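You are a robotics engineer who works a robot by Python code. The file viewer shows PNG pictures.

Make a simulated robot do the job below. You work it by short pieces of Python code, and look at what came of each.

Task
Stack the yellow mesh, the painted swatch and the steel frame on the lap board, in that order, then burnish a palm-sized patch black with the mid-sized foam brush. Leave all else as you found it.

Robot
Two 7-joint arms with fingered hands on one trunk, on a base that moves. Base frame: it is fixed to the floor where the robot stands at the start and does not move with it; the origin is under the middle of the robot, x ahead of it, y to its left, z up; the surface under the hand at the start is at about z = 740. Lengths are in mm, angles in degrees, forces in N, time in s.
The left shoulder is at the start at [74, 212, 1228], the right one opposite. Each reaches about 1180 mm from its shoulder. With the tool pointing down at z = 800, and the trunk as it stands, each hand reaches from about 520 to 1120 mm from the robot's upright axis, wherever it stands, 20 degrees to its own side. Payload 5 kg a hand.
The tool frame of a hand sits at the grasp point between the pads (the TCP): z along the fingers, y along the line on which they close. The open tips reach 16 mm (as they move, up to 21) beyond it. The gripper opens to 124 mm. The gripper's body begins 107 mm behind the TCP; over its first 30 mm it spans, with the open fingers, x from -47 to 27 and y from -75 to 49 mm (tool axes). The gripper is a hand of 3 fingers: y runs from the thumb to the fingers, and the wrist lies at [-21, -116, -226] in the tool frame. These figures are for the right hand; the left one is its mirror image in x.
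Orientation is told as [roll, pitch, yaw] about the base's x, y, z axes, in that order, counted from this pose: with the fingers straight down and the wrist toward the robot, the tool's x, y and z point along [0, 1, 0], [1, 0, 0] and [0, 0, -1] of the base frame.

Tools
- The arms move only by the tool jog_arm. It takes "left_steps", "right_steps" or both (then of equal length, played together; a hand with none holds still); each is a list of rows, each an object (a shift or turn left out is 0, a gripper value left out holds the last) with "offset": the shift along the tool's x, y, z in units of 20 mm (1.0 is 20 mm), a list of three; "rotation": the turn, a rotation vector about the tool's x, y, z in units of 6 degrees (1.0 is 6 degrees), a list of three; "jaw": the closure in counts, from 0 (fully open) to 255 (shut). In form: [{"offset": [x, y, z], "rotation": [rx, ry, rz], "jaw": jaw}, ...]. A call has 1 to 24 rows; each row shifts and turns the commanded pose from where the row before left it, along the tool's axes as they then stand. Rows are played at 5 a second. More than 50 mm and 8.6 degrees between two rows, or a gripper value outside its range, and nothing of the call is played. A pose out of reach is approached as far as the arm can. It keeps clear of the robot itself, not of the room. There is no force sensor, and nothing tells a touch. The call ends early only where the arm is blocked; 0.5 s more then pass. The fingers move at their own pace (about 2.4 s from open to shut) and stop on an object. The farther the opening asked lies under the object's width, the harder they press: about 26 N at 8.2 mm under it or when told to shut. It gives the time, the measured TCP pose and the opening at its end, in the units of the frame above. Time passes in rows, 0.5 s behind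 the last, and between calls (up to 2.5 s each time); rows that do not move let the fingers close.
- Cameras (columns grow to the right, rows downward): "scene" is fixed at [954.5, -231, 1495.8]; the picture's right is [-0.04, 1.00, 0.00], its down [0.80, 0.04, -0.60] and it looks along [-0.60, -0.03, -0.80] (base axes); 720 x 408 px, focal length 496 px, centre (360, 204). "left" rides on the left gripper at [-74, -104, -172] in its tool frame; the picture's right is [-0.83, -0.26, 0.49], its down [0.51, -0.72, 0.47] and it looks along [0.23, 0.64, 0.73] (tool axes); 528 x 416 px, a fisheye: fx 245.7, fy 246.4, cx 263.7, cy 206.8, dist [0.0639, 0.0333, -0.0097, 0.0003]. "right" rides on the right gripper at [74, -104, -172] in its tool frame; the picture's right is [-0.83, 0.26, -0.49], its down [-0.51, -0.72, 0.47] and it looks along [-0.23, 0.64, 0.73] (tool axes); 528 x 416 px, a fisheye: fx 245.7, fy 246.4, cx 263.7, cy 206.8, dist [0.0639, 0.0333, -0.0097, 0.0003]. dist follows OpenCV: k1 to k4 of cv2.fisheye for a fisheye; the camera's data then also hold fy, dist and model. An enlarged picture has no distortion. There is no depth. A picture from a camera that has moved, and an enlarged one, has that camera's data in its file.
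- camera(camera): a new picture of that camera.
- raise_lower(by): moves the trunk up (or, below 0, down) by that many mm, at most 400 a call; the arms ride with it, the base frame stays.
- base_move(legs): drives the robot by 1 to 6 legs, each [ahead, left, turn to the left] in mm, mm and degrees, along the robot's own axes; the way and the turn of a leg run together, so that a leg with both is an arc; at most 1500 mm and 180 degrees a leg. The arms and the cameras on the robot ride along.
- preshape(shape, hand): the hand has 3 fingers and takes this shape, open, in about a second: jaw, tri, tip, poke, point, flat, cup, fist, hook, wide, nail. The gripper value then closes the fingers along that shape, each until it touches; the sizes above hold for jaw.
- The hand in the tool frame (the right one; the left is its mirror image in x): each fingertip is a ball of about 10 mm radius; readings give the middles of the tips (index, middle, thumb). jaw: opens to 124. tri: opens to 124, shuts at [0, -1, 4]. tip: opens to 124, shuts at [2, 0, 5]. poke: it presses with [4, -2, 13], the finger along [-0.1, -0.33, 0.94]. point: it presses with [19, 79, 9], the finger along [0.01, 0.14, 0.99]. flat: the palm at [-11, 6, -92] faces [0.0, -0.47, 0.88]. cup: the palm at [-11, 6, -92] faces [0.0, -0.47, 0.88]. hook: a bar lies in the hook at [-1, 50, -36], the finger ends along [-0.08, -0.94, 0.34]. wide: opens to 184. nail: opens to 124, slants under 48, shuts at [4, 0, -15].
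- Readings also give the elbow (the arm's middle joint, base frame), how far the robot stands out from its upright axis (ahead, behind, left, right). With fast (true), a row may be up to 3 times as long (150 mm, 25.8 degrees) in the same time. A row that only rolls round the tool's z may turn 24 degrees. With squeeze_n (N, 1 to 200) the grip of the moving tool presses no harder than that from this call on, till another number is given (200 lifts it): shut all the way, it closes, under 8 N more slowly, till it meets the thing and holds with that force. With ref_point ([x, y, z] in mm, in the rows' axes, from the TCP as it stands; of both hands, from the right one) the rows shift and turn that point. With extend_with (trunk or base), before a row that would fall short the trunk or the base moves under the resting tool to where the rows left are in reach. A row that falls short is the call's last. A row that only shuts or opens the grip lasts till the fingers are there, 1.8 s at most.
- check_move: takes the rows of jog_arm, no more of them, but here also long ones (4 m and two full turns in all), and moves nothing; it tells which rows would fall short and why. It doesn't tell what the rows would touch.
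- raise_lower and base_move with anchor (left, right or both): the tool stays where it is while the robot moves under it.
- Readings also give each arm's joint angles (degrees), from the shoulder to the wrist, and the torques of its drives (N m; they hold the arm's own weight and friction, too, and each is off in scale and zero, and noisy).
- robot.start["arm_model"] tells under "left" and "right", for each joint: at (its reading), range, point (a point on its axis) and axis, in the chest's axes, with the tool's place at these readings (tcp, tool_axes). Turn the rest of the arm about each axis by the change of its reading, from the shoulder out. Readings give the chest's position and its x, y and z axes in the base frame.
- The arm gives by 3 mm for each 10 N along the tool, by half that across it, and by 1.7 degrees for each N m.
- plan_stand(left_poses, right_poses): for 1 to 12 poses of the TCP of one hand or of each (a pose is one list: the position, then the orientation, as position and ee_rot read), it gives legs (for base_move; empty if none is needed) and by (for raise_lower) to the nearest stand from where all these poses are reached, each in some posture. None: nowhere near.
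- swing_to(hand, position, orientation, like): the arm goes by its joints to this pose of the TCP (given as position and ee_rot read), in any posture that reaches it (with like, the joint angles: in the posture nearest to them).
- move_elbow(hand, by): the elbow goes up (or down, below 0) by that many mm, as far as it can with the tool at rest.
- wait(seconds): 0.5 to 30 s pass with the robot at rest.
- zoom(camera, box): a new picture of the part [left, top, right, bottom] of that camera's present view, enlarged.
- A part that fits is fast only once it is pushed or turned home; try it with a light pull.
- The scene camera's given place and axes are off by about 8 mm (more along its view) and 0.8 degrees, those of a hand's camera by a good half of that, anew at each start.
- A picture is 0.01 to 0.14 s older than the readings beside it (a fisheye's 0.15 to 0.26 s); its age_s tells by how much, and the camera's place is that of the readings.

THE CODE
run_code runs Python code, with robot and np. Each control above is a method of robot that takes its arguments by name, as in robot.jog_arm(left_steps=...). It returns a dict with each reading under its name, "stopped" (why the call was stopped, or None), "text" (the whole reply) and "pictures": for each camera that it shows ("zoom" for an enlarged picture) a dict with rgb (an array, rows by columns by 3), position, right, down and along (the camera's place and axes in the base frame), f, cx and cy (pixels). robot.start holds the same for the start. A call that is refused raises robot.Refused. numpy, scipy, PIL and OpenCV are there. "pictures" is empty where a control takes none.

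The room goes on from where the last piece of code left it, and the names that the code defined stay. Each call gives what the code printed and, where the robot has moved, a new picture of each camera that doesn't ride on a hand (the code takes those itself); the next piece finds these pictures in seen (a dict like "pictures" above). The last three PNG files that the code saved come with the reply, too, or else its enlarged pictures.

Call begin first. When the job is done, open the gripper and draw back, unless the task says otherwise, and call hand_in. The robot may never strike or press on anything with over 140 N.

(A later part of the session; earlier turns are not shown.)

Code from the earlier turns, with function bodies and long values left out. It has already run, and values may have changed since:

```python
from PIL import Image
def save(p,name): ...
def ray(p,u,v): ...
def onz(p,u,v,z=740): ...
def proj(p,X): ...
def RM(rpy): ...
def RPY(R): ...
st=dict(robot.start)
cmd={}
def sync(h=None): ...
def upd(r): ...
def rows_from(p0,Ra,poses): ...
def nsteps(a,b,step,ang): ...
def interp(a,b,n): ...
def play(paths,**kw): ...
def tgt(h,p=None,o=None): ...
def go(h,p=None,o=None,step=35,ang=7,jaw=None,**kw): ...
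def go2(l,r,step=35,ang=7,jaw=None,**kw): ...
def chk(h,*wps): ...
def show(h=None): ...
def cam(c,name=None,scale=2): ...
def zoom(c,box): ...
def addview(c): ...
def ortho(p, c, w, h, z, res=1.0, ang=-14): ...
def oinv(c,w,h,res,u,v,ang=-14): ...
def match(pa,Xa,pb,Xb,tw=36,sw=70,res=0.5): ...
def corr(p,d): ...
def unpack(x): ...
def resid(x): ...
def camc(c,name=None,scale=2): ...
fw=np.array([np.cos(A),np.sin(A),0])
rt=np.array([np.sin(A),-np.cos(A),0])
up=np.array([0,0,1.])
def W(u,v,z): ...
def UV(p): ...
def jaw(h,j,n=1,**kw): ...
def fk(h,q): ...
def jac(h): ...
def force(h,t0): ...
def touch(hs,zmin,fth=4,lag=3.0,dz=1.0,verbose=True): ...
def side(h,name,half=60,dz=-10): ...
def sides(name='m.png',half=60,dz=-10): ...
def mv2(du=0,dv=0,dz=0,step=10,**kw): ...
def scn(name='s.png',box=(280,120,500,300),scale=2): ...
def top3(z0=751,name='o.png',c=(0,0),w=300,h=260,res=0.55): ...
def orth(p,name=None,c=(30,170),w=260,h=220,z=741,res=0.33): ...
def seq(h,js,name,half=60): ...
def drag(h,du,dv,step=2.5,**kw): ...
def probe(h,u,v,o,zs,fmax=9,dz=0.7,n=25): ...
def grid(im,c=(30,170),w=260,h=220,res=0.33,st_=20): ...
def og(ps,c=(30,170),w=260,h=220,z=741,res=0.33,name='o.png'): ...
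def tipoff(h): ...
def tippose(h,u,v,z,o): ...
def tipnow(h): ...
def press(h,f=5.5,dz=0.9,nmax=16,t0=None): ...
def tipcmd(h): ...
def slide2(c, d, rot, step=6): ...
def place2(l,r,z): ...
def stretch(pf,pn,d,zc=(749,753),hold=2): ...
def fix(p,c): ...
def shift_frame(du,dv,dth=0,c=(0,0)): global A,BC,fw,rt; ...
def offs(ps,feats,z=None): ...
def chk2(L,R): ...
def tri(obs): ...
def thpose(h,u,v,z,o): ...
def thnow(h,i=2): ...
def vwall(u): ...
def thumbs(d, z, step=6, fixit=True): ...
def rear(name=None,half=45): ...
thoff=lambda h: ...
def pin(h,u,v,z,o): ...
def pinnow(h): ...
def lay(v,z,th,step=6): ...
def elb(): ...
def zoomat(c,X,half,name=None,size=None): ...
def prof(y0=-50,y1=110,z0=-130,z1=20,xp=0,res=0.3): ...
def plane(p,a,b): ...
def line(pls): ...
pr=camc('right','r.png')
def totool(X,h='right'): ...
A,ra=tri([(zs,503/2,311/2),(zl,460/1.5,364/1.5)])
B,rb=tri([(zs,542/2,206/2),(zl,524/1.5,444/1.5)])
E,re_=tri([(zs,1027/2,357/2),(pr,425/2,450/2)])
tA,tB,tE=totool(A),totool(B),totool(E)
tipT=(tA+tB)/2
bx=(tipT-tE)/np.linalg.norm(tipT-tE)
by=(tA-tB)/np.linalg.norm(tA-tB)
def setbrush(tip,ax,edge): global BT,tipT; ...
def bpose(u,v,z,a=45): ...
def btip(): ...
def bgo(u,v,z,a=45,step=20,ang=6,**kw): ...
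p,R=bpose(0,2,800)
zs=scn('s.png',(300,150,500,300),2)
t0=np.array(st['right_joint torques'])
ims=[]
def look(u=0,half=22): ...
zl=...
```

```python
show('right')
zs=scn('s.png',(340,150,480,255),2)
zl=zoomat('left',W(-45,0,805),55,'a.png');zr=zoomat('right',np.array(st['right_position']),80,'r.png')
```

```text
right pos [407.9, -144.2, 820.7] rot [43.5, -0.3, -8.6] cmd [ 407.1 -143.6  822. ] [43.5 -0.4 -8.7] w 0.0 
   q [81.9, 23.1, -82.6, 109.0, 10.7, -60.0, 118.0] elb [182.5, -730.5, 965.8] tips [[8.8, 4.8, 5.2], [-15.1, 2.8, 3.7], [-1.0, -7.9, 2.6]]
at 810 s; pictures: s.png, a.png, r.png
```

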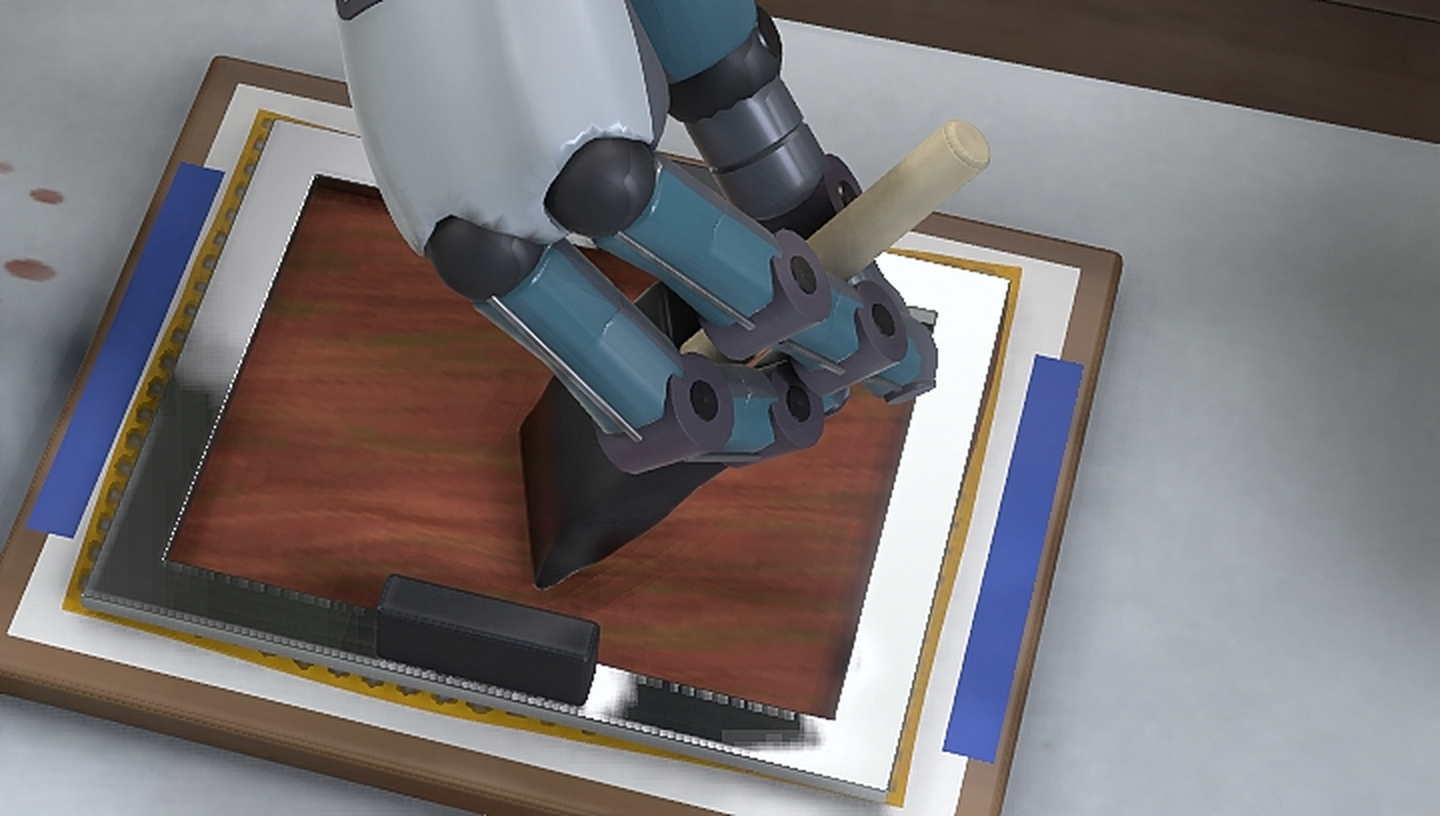

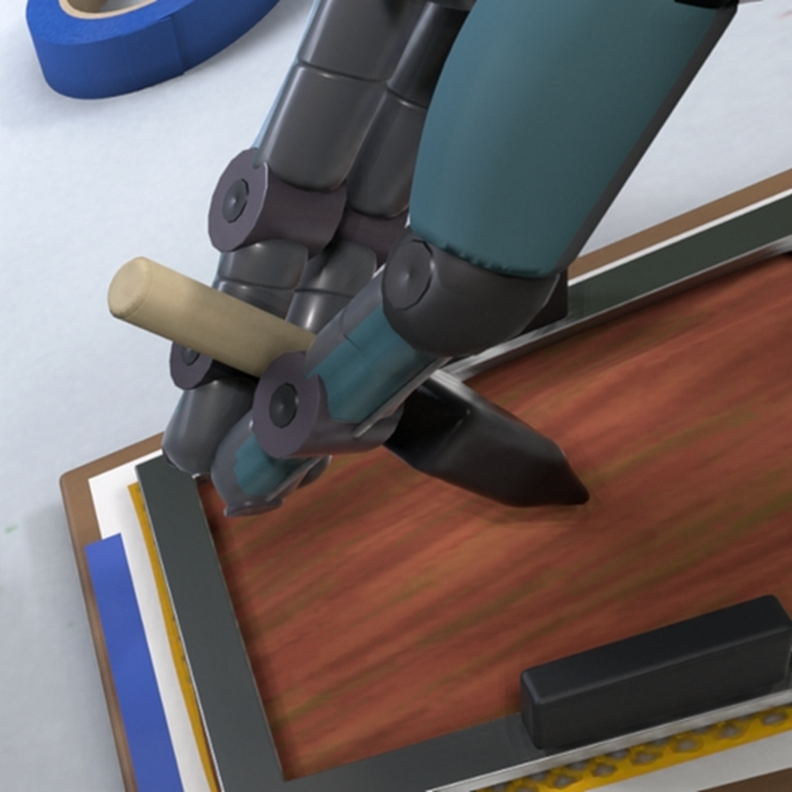

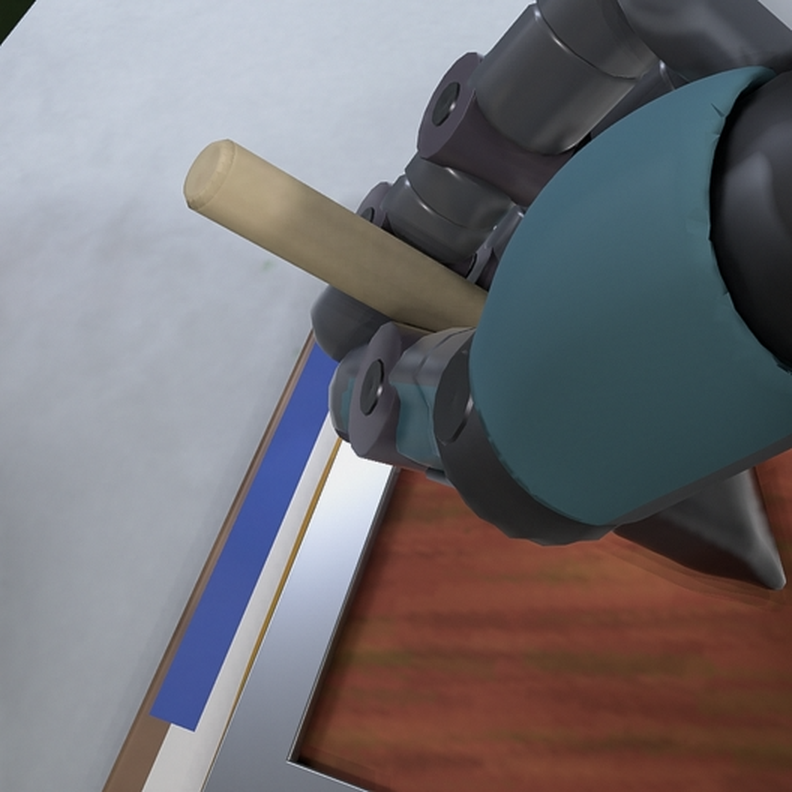

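```python
from scipy.spatial.transform import Rotation as Rot
Nn,r_=tri([(zl,588/1.5,497/1.5),(zr,785/1.5,585/1.5)]);print('near corner',UV(Nn),r_,'far',UV(onz(zs,540/2,587/2,756)))
E,r_=tri([(zl,130/1.5,290/1.5),(zr,208/1.5,175/1.5),(zs,966/2,145/2)]);print('end',UV(E),totool(E),r_)
def rot_about(h,P,axis,deg,n):
    p0,R0=cmd[h];ps=[]
    for k in range(1,n+1):
        Q=Rot.from_rotvec(np.array(axis)*np.radians(deg)*k/n).as_matrix();ps.append((P+Q@(p0-P),Q@R0))
    return play({h:ps})
rot_about('right',W(10,20,757),fw,-9,6)
print(UV(st['right_position']),st['right_ee_rot'])
z1=zoomat('left',W(-45,0,800),55,'a0.png')
rot_about('right',cmd['right'][0].copy(),fw,-14,7)
print(UV(st['right_position']),st['right_ee_rot'])
zl=zoomat('left',W(-45,0,800),55,'a.png');zs=scn('s.png',(340,150,480,255),2)
```

```text
near corner [ 12.1   6.4 750.4] [0.5, 0.5] far [ -8.   46.7 756. ]
end [-81.9  -5.  877.6] [ 52.8  -4.  -28.3] [1.6, 1.4, 1.5]
[-73.4   1.  810.2] [34.9, 0.4, -8.4]
[-73.4   1.3 810.3] [20.7, 1.7, -8.9]
at 814 s; pictures: scene, a0.png, a.png, s.png
```

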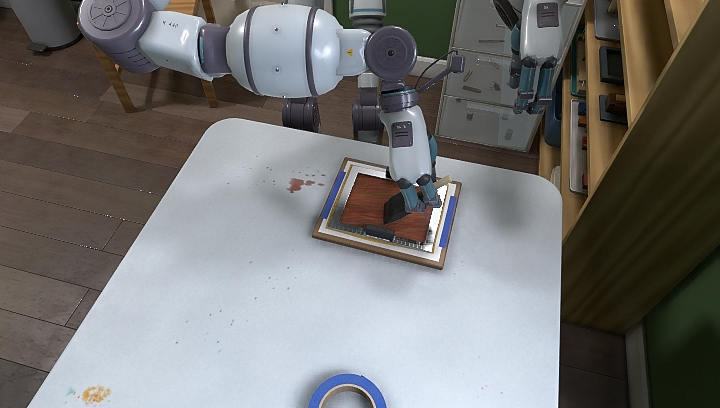

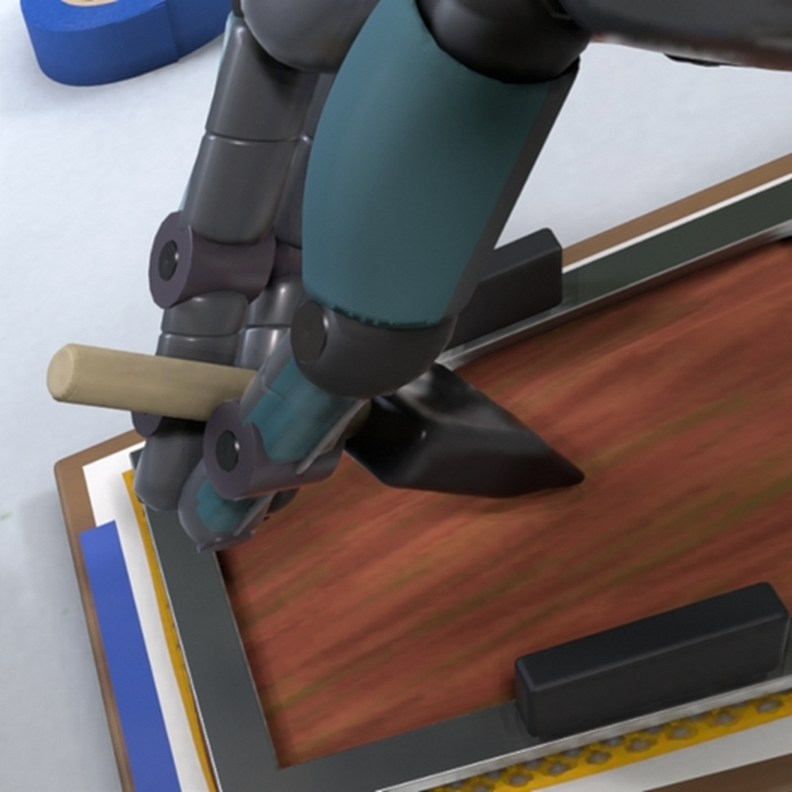

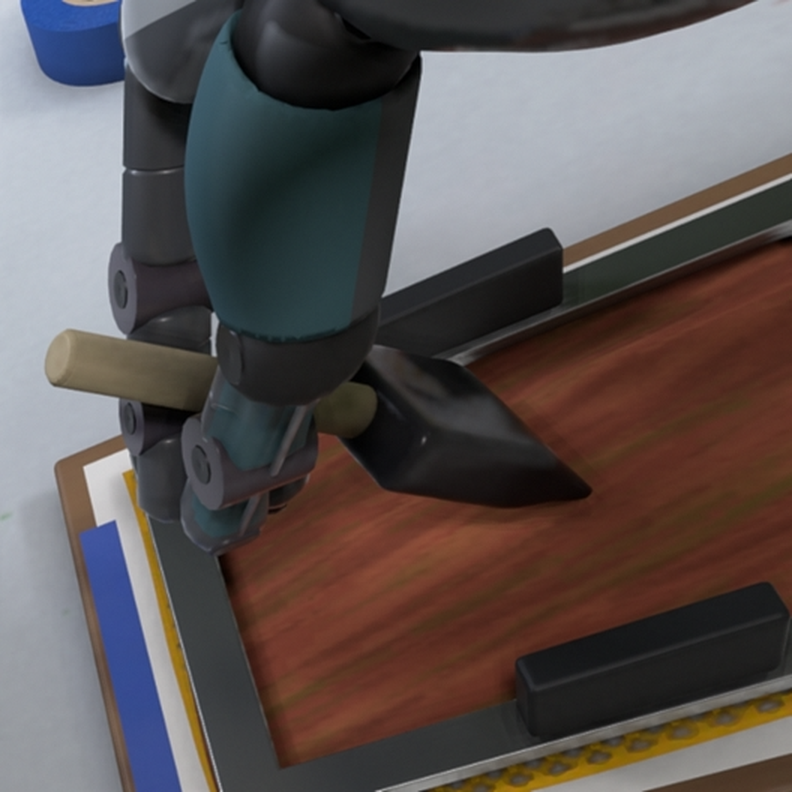

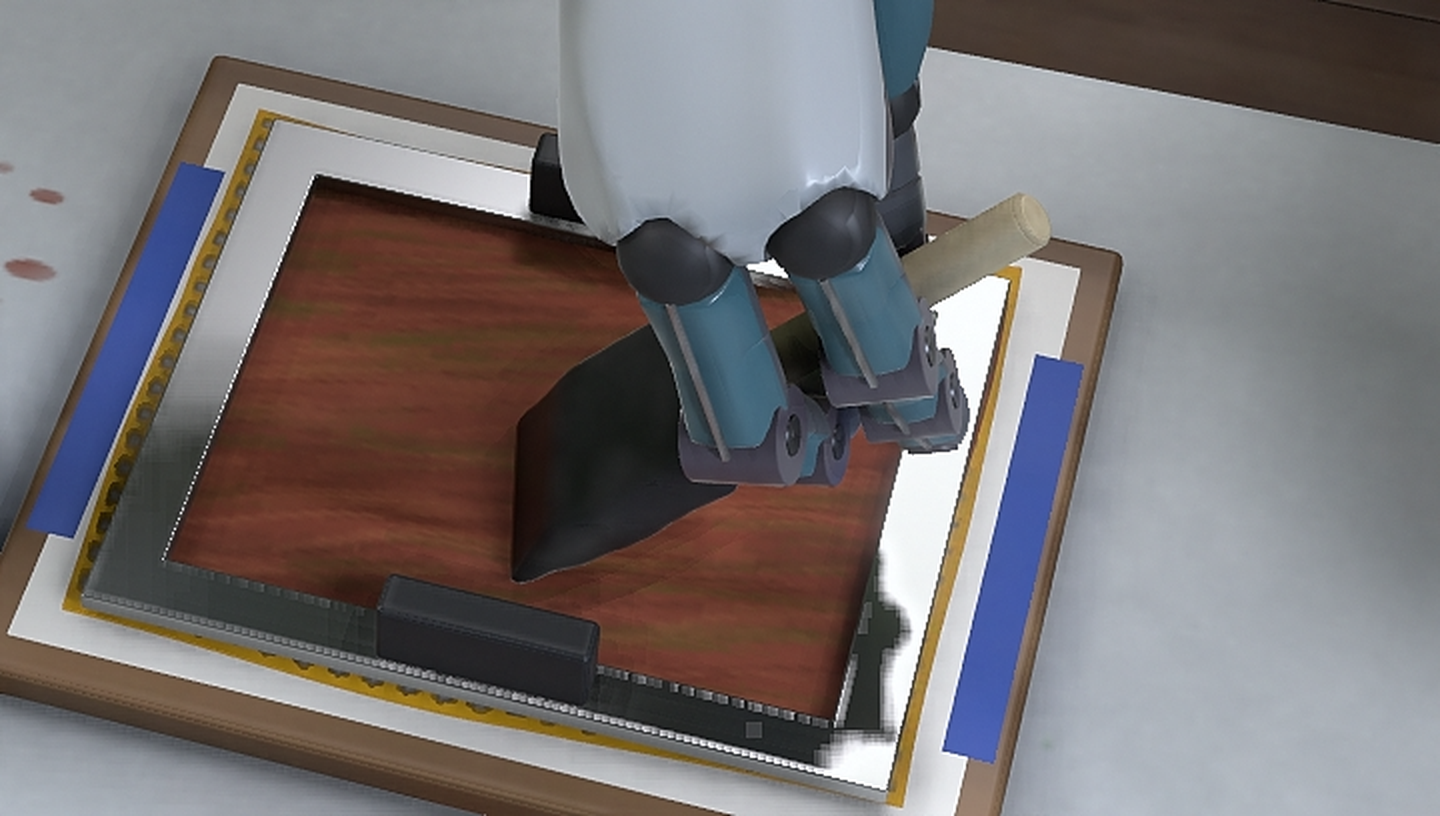

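```python
go('right',W(-70,-4,795),[15,0,-16],step=4,ang=2)
zs=scn('s0.png',(340,150,480,255),1.5)
go('right',W(-55,-10,780),[8,0,-24],step=4,ang=2)
print(UV(st['right_position']),st['right_ee_rot'])
zl=zoomat('left',W(-30,0,780),55,'a.png');zs=scn('s.png',(340,150,480,255),1.5)
```

```text
[-55.7  -8.8 779. ] [7.9, -0.1, -24.2]
at 817 s; pictures: scene, s0.png, a.png, s.png
```

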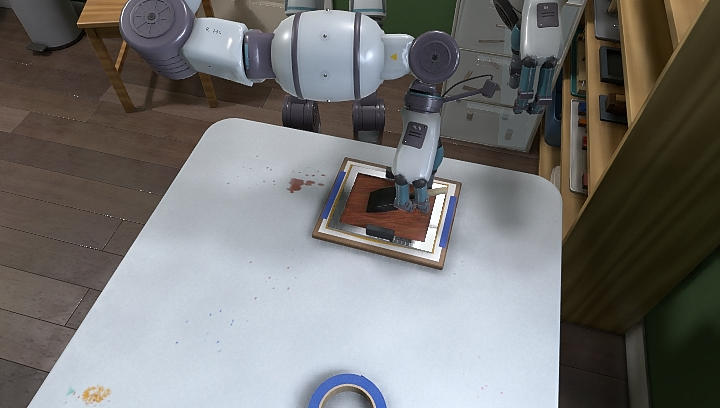

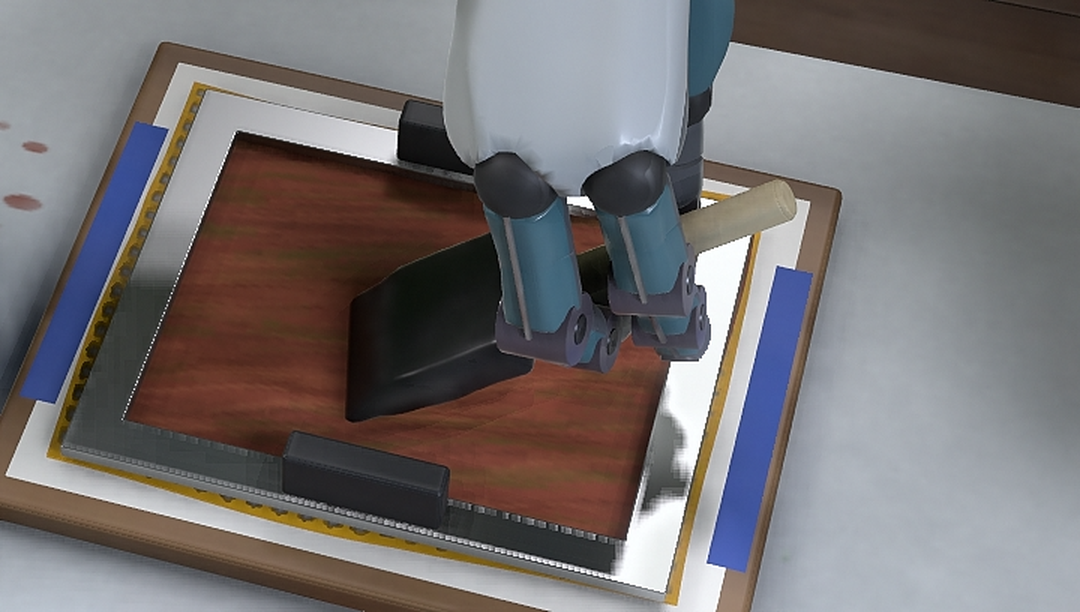

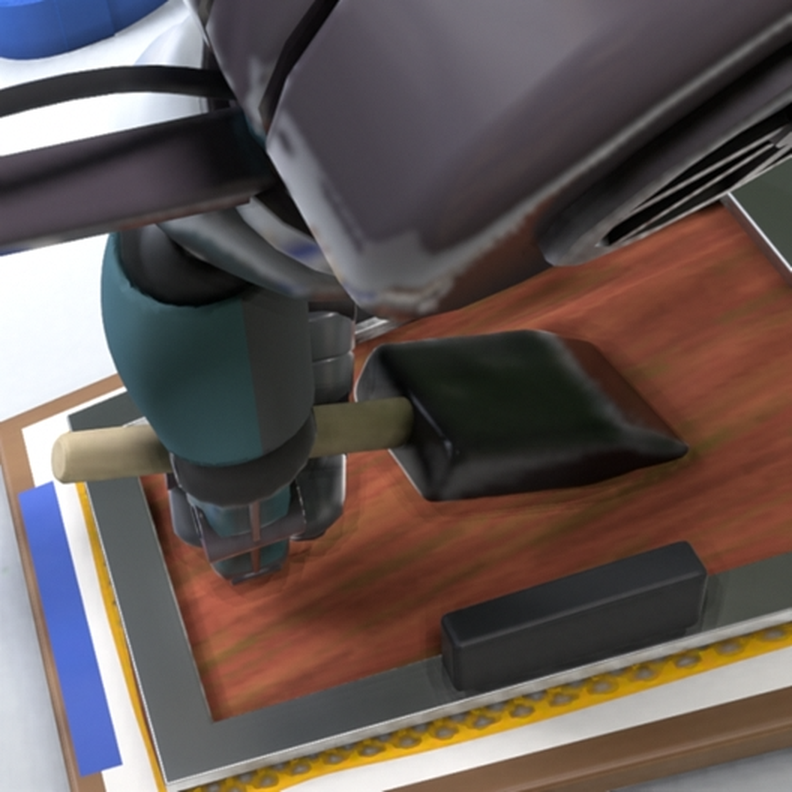

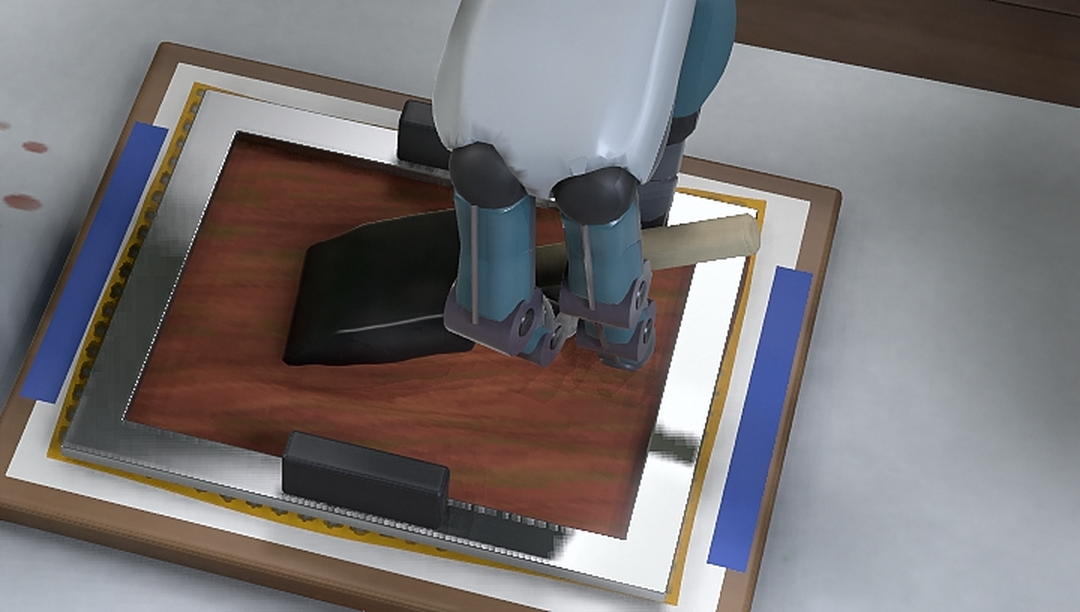

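```python
go('right',W(-55,-7,774.5),[2,0,-20],step=3,ang=2)
for j in (245,238,231,224,217,208,198): jaw('right',j,2)
print(st['right_width'],UV(st['right_position']))
zl=zoomat('left',W(-30,0,770),55,'a0.png')
go('right',W(-55,-7,800),step=10)
go('right',W(-20,0,850),[0,0,-8],step=20)
zl=zoomat('left',W(-20,0,765),55,'a.png');zr=zoomat('right',W(-20,0,765),75,'r.png')
```

```text
25.8 [-55.7  -5.3 772.7]
at 826 s; pictures: scene, a0.png, a.png, r.png
```

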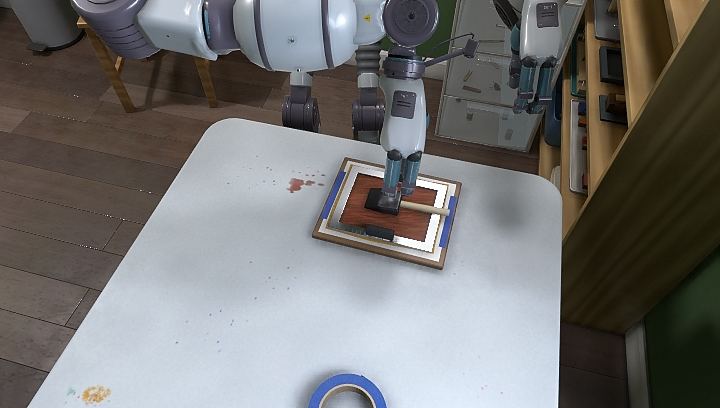

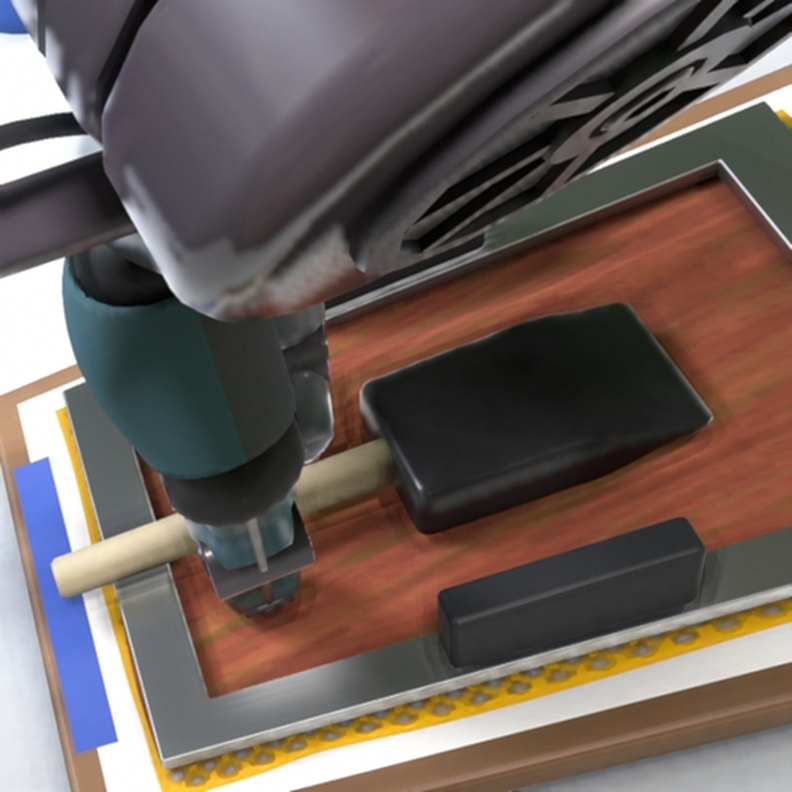

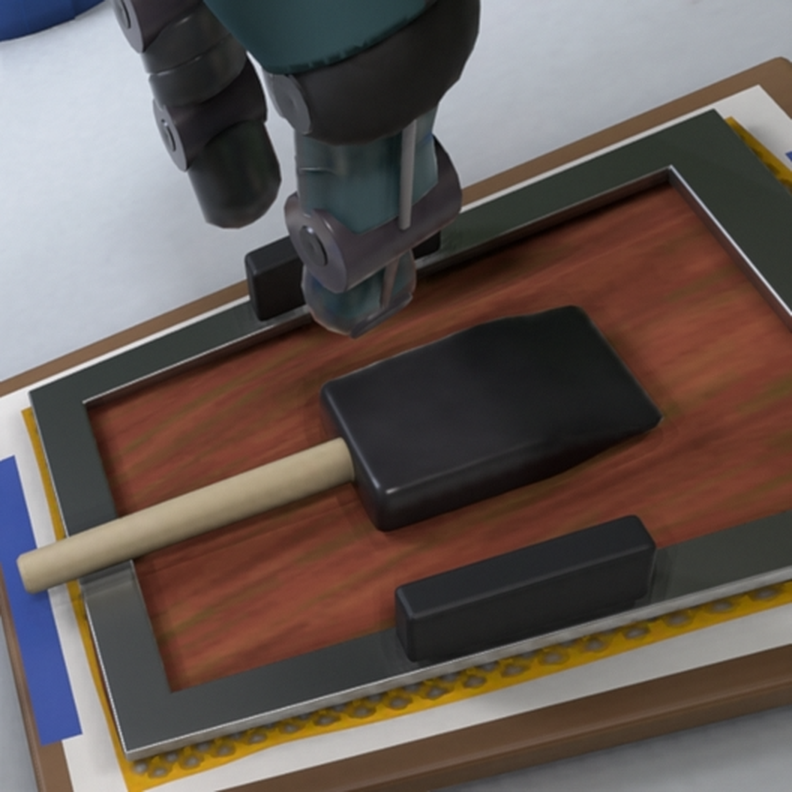

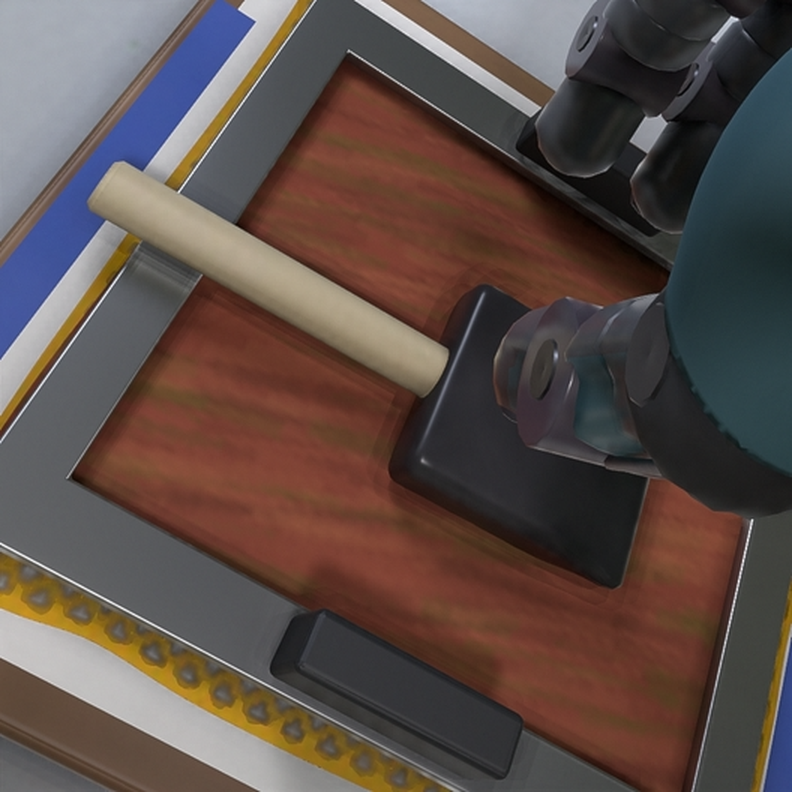

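```python
P={}
for n,a,b in [('rear near top',(385,495),(425,461)),('rear far top',(327,385),(482,288)),('tip near',(660,420),(620,585)),('end',(25,572),(103,187)),('neck',(352,458),(440,373)),('win NL',(173,691),(70,478)),('win FL',(86,402),(348,52)),('grip near TL',(400,590),(322,611))]:
    X,r_=tri([(zl,a[0]/1.5,a[1]/1.5),(zr,b[0]/1.5,b[1]/1.5)]);P[n]=X;print(n,UV(X),r_)
print('tip far',UV(onz(zl,582/1.5,308/1.5,UV(P['tip near'])[2])))
for j in (135,128,120): jaw('right',j,2);print(j,st['right_width'],st['right_fingertips'])
```

```text
rear near top [-11.  -24.5 767.1] [3.7, 3.7]
rear far top [-15.   19.7 768.5] [1.7, 1.7]
tip near [ 49.9 -23.2 760.8] [3.6, 3.6]
end [-105.8   -9.2  765.7] [1.9, 1.9]
neck [-13.8  -1.6 759.5] [2.7, 2.7]
win NL [-75.  -61.  756.3] [2.4, 2.4]
win FL [-76.5  65.1 754.5] [1.4, 1.4]
grip near TL [-18.9 -62.5 774.4] [2.9, 2.9]
tip far [ 45.4  20.8 760.8]
135 54.0 [[8.9, 37.6, 4.8], [-15.5, 38.9, 4.9], [-0.3, -38.9, 3.8]]
128 60.3 [[9.0, 40.4, 4.8], [-14.8, 41.0, 4.8], [-0.2, -40.1, 3.6]]
120 64.8 [[8.7, 42.1, 4.8], [-15.9, 42.1, 4.9], [0.6, -44.3, 3.8]]
at 833 s; pictures: scene
```

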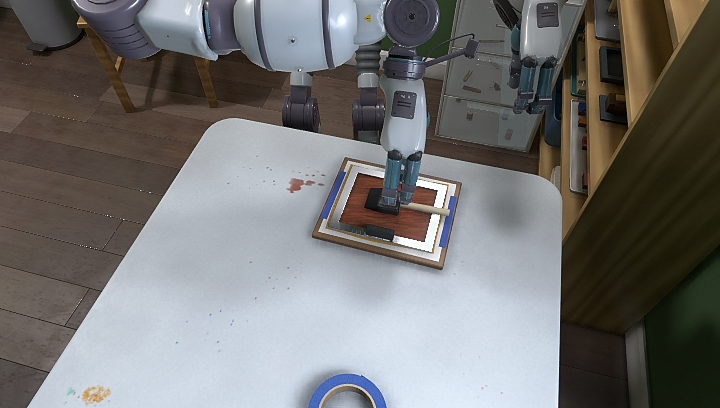

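```python
jaw('right',129,2);print(st['right_width'])
go('right',W(-2,-1,810),[0,0,-11],step=15)
go('right',W(-2,-1,785),[0,0,-11],step=8)
print(UV(st['right_position']),st['right_ee_rot'])
zl=zoomat('left',W(-2,0,775),45,'a.png');zr=zoomat('right',W(-10,0,770),70,'r.png');zs=scn('s.png',(340,165,440,240),1.5)
```

```text
60.1
[ -2.4  -0.8 785.2] [0.0, 0.2, -11.3]
at 836 s; pictures: scene, a.png, r.png, s.png
```

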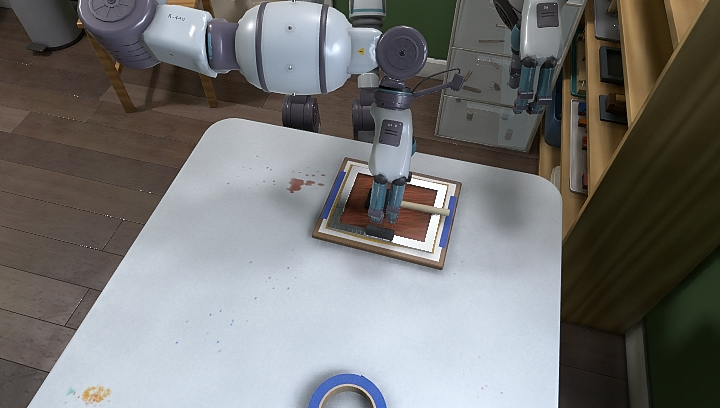

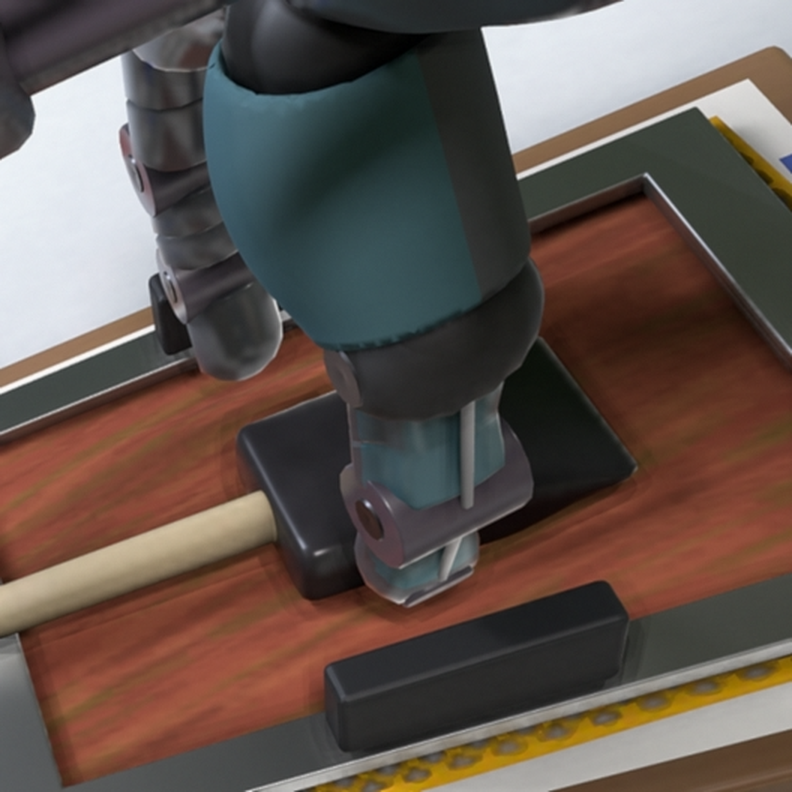

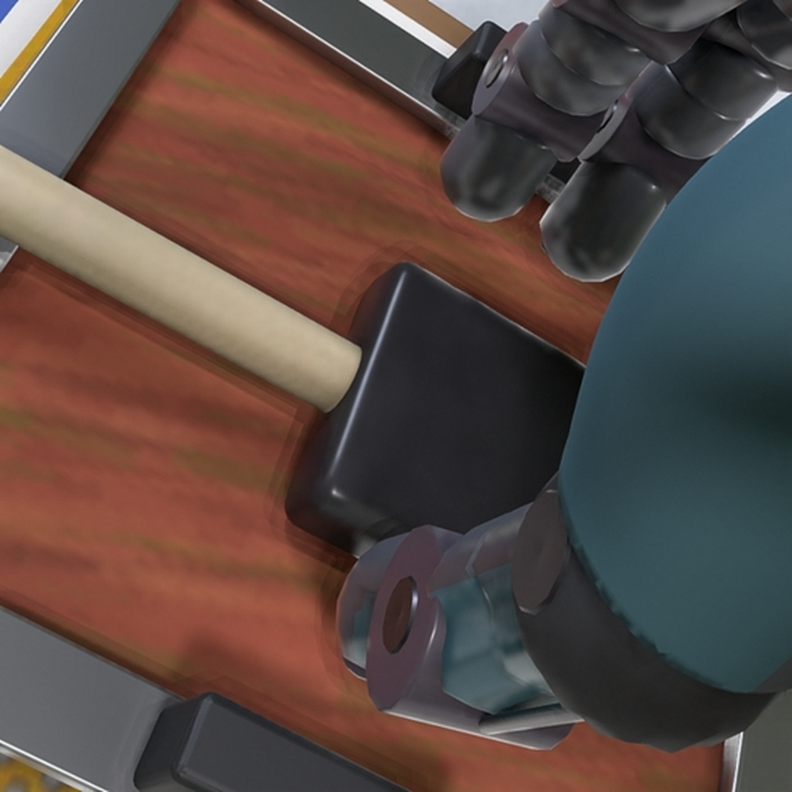

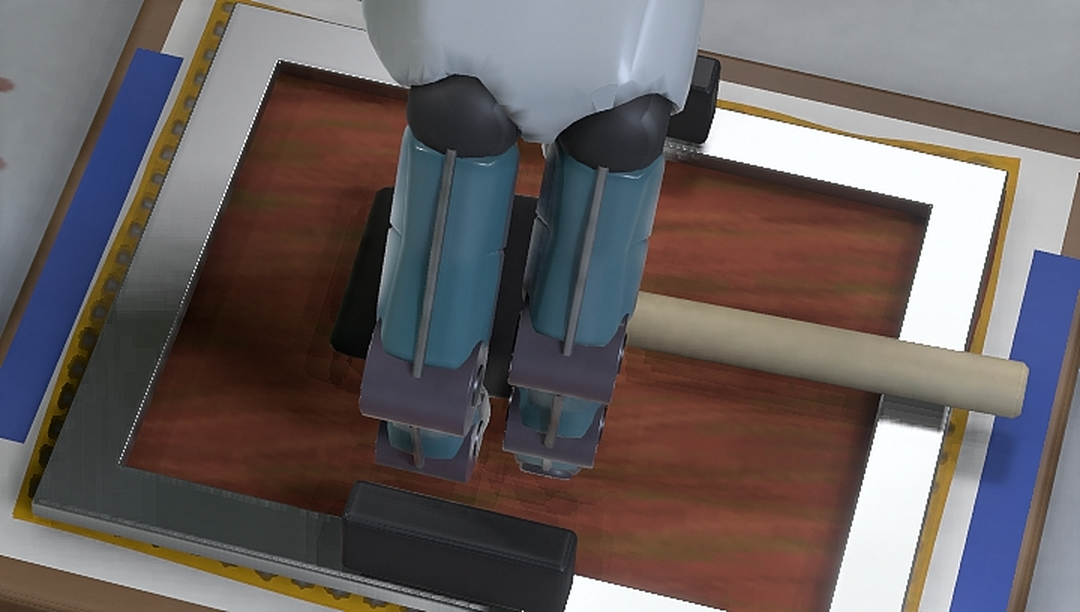

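```python
for q in [(405,268),(337,494)]:
    for zz in (769,771): X=onz(zr,q[0]/1.5,q[1]/1.5,zz);print(UV(X),totool(X))
go('right',W(-2,-2.5,776),step=5)
t0=touch('right',769,fth=2.5,lag=2.0,dz=1.0)
print(UV(st['right_position']),st['right_fingertips'])
zl=zoomat('left',W(-2,0,770),45,'a.png');zr=zoomat('right',W(-10,0,765),70,'r.png')
```

```text
[-16.3  18.9 769. ] [13.  20.4 16.1]
[-16.9  17.6 771. ] [13.7 19.2 14.1]
[-12.3 -25.1 769. ] [ 11.1 -23.8  16.3]
[-13. -26. 771.] [ 11.8 -24.6  14.3]
 right cmd 775.0 z 775.5 lag 1.1 f [ 1.  -0.2 -0. ] w 61.0 |
 right cmd 774.0 z 773.9 lag 0.5 f [ 1.1 -0.1 -1.2] w 61.4 |
 right cmd 773.0 z 772.5 lag 0.1 f [ 1.   0.5 -0.8] w 61.1 |
 right cmd 772.0 z 772.7 lag 1.3 f [ 3.6  1.4 -2.3] w 60.9 |
 right cmd 771.0 z 773.0 lag 2.6 f [1.6 0.3 1.1] w 60.4 |
[ -2.9  -1.2 773. ] [[9.2, 40.2, 4.5], [-15.5, 40.1, 4.7], [-0.2, -41.0, 3.6]]
at 840 s; pictures: scene, a.png, r.png
```

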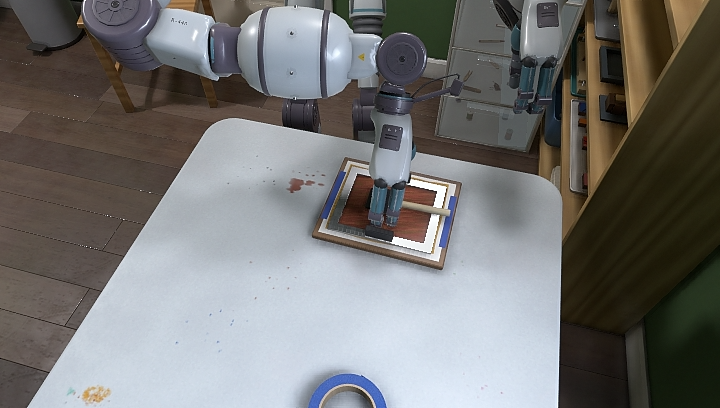

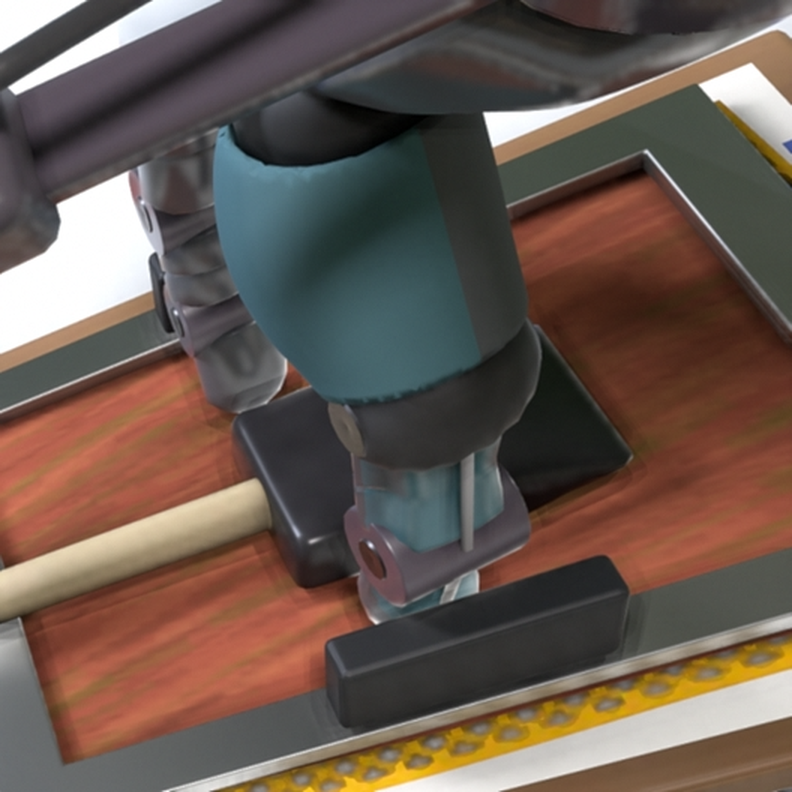

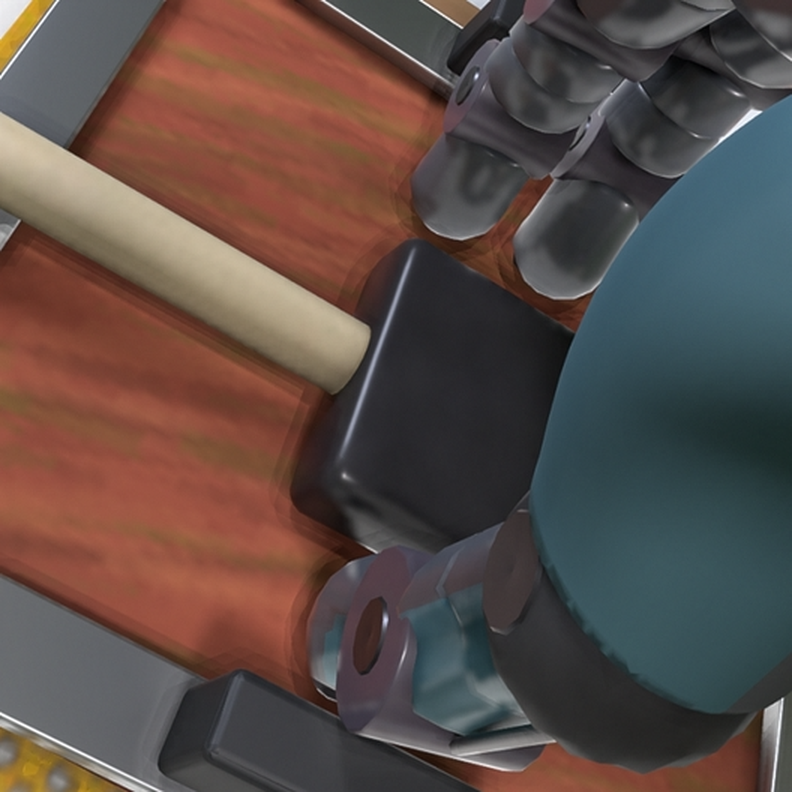

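```python
go('right',W(-2,-2.5,775))
go('right',W(1.5,-2.5,775))
jaw('right',138,3);print(st['right_width'],UV(st['right_position']))
t0=touch('right',769,fth=2.5,lag=2.0,dz=1.0)
print(UV(st['right_position']),st['right_fingertips'])
zl=zoomat('left',W(-2,0,770),45,'a.png');zr=zoomat('right',W(-10,0,765),70,'r.png')
```

```text
56.2 [  2.6  -2.5 776.1]
 right cmd 774.0 z 774.0 lag -1.1 f [-0.8  0.   0.7] w 56.4 |
 right cmd 773.0 z 771.5 lag -2.6 f [-0.6  0.2  0.2] w 56.4 |
 right cmd 772.0 z 771.0 lag -2.1 f [ 0.3 -0.4  0.7] w 56.4 |
 right cmd 771.0 z 771.6 lag -0.5 f [0.7 0.5 2.7] w 56.9 |
 right cmd 770.0 z 771.5 lag 0.4 f [ 0.2 -0.5  4.6] w 57.1 |
 right cmd 769.0 z 771.5 lag 1.4 f [-0.5 -0.7  7.3] w 57.0 |
[  1.9  -1.9 771.5] [[7.9, 37.9, 4.4], [-16.1, 37.9, 4.7], [0.4, -38.4, 4.0]]
at 844 s; pictures: scene, a.png, r.png
```

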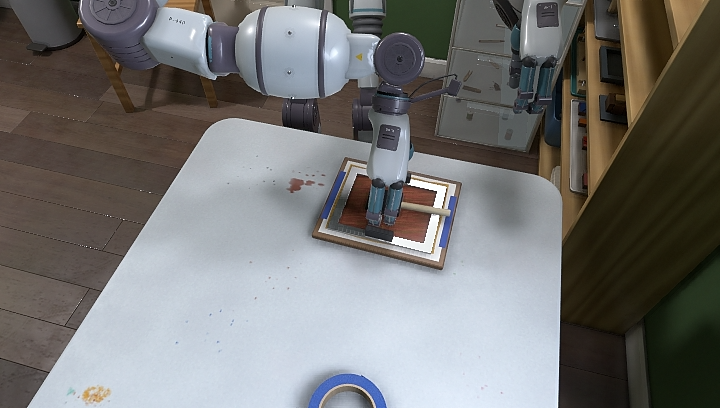

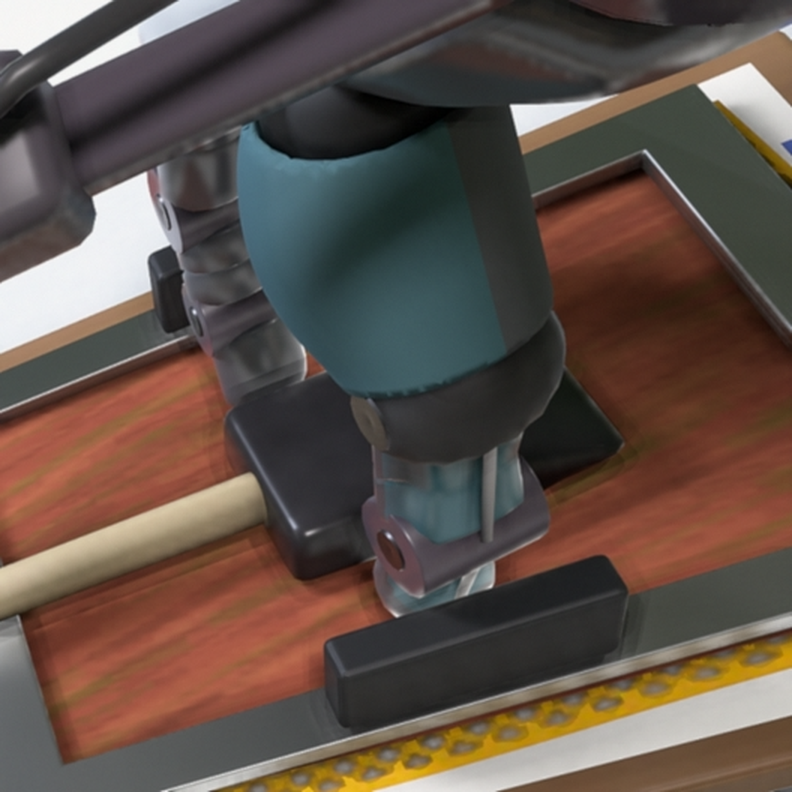

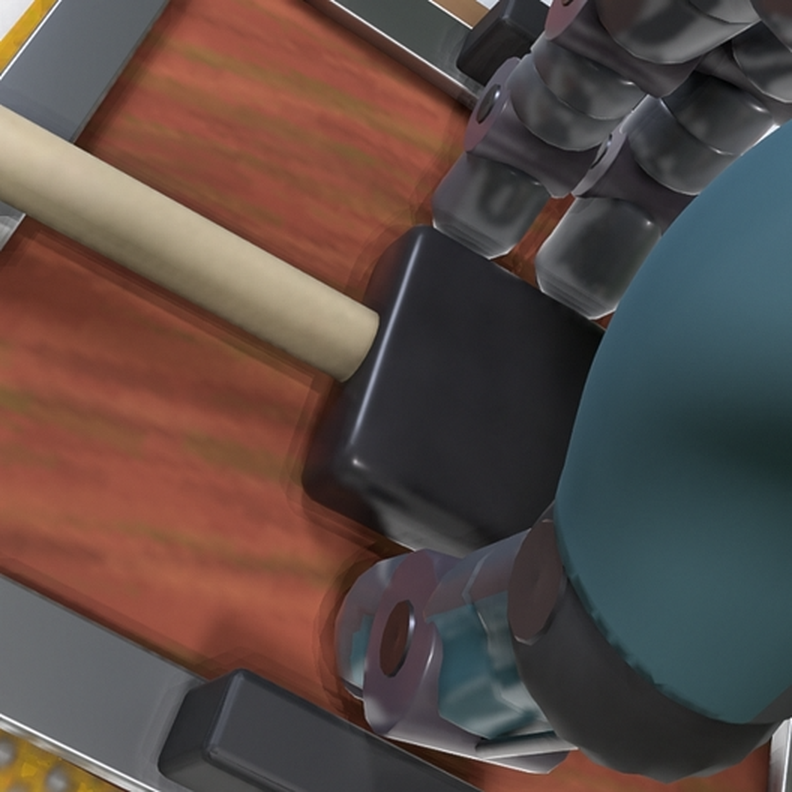

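```python
go('right',W(1.5,-2.0,772.2))
jaw('right',255,1,squeeze_n=7);jaw('right',255,2)
print(st['right_width'],st['right_fingertips'],UV(st['right_position']))
z0=zoomat('right',W(-10,0,765),70,'r0.png')
jaw('right',255,4,squeeze_n=16)
print(st['right_width'],st['right_fingertips'])
go('right',W(1.5,-2.0,780),step=4)
print(st['right_width'],st['right_fingertips'])
zl=zoomat('left',W(-2,0,770),45,'a.png');zr=zoomat('right',W(-10,0,773),70,'r.png')
```

```text
42.8 [[9.5, 30.6, 5.2], [-15.9, 31.0, 5.2], [0.0, -35.1, 4.7]] [  1.5  -1.4 772.1]
41.9 [[9.2, 29.4, 4.9], [-15.0, 31.5, 5.0], [0.0, -34.1, 3.9]]
41.7 [[9.2, 29.4, 4.9], [-15.0, 31.5, 5.0], [0.0, -34.1, 3.9]]
at 848 s; pictures: scene, r0.png, a.png, r.png
```

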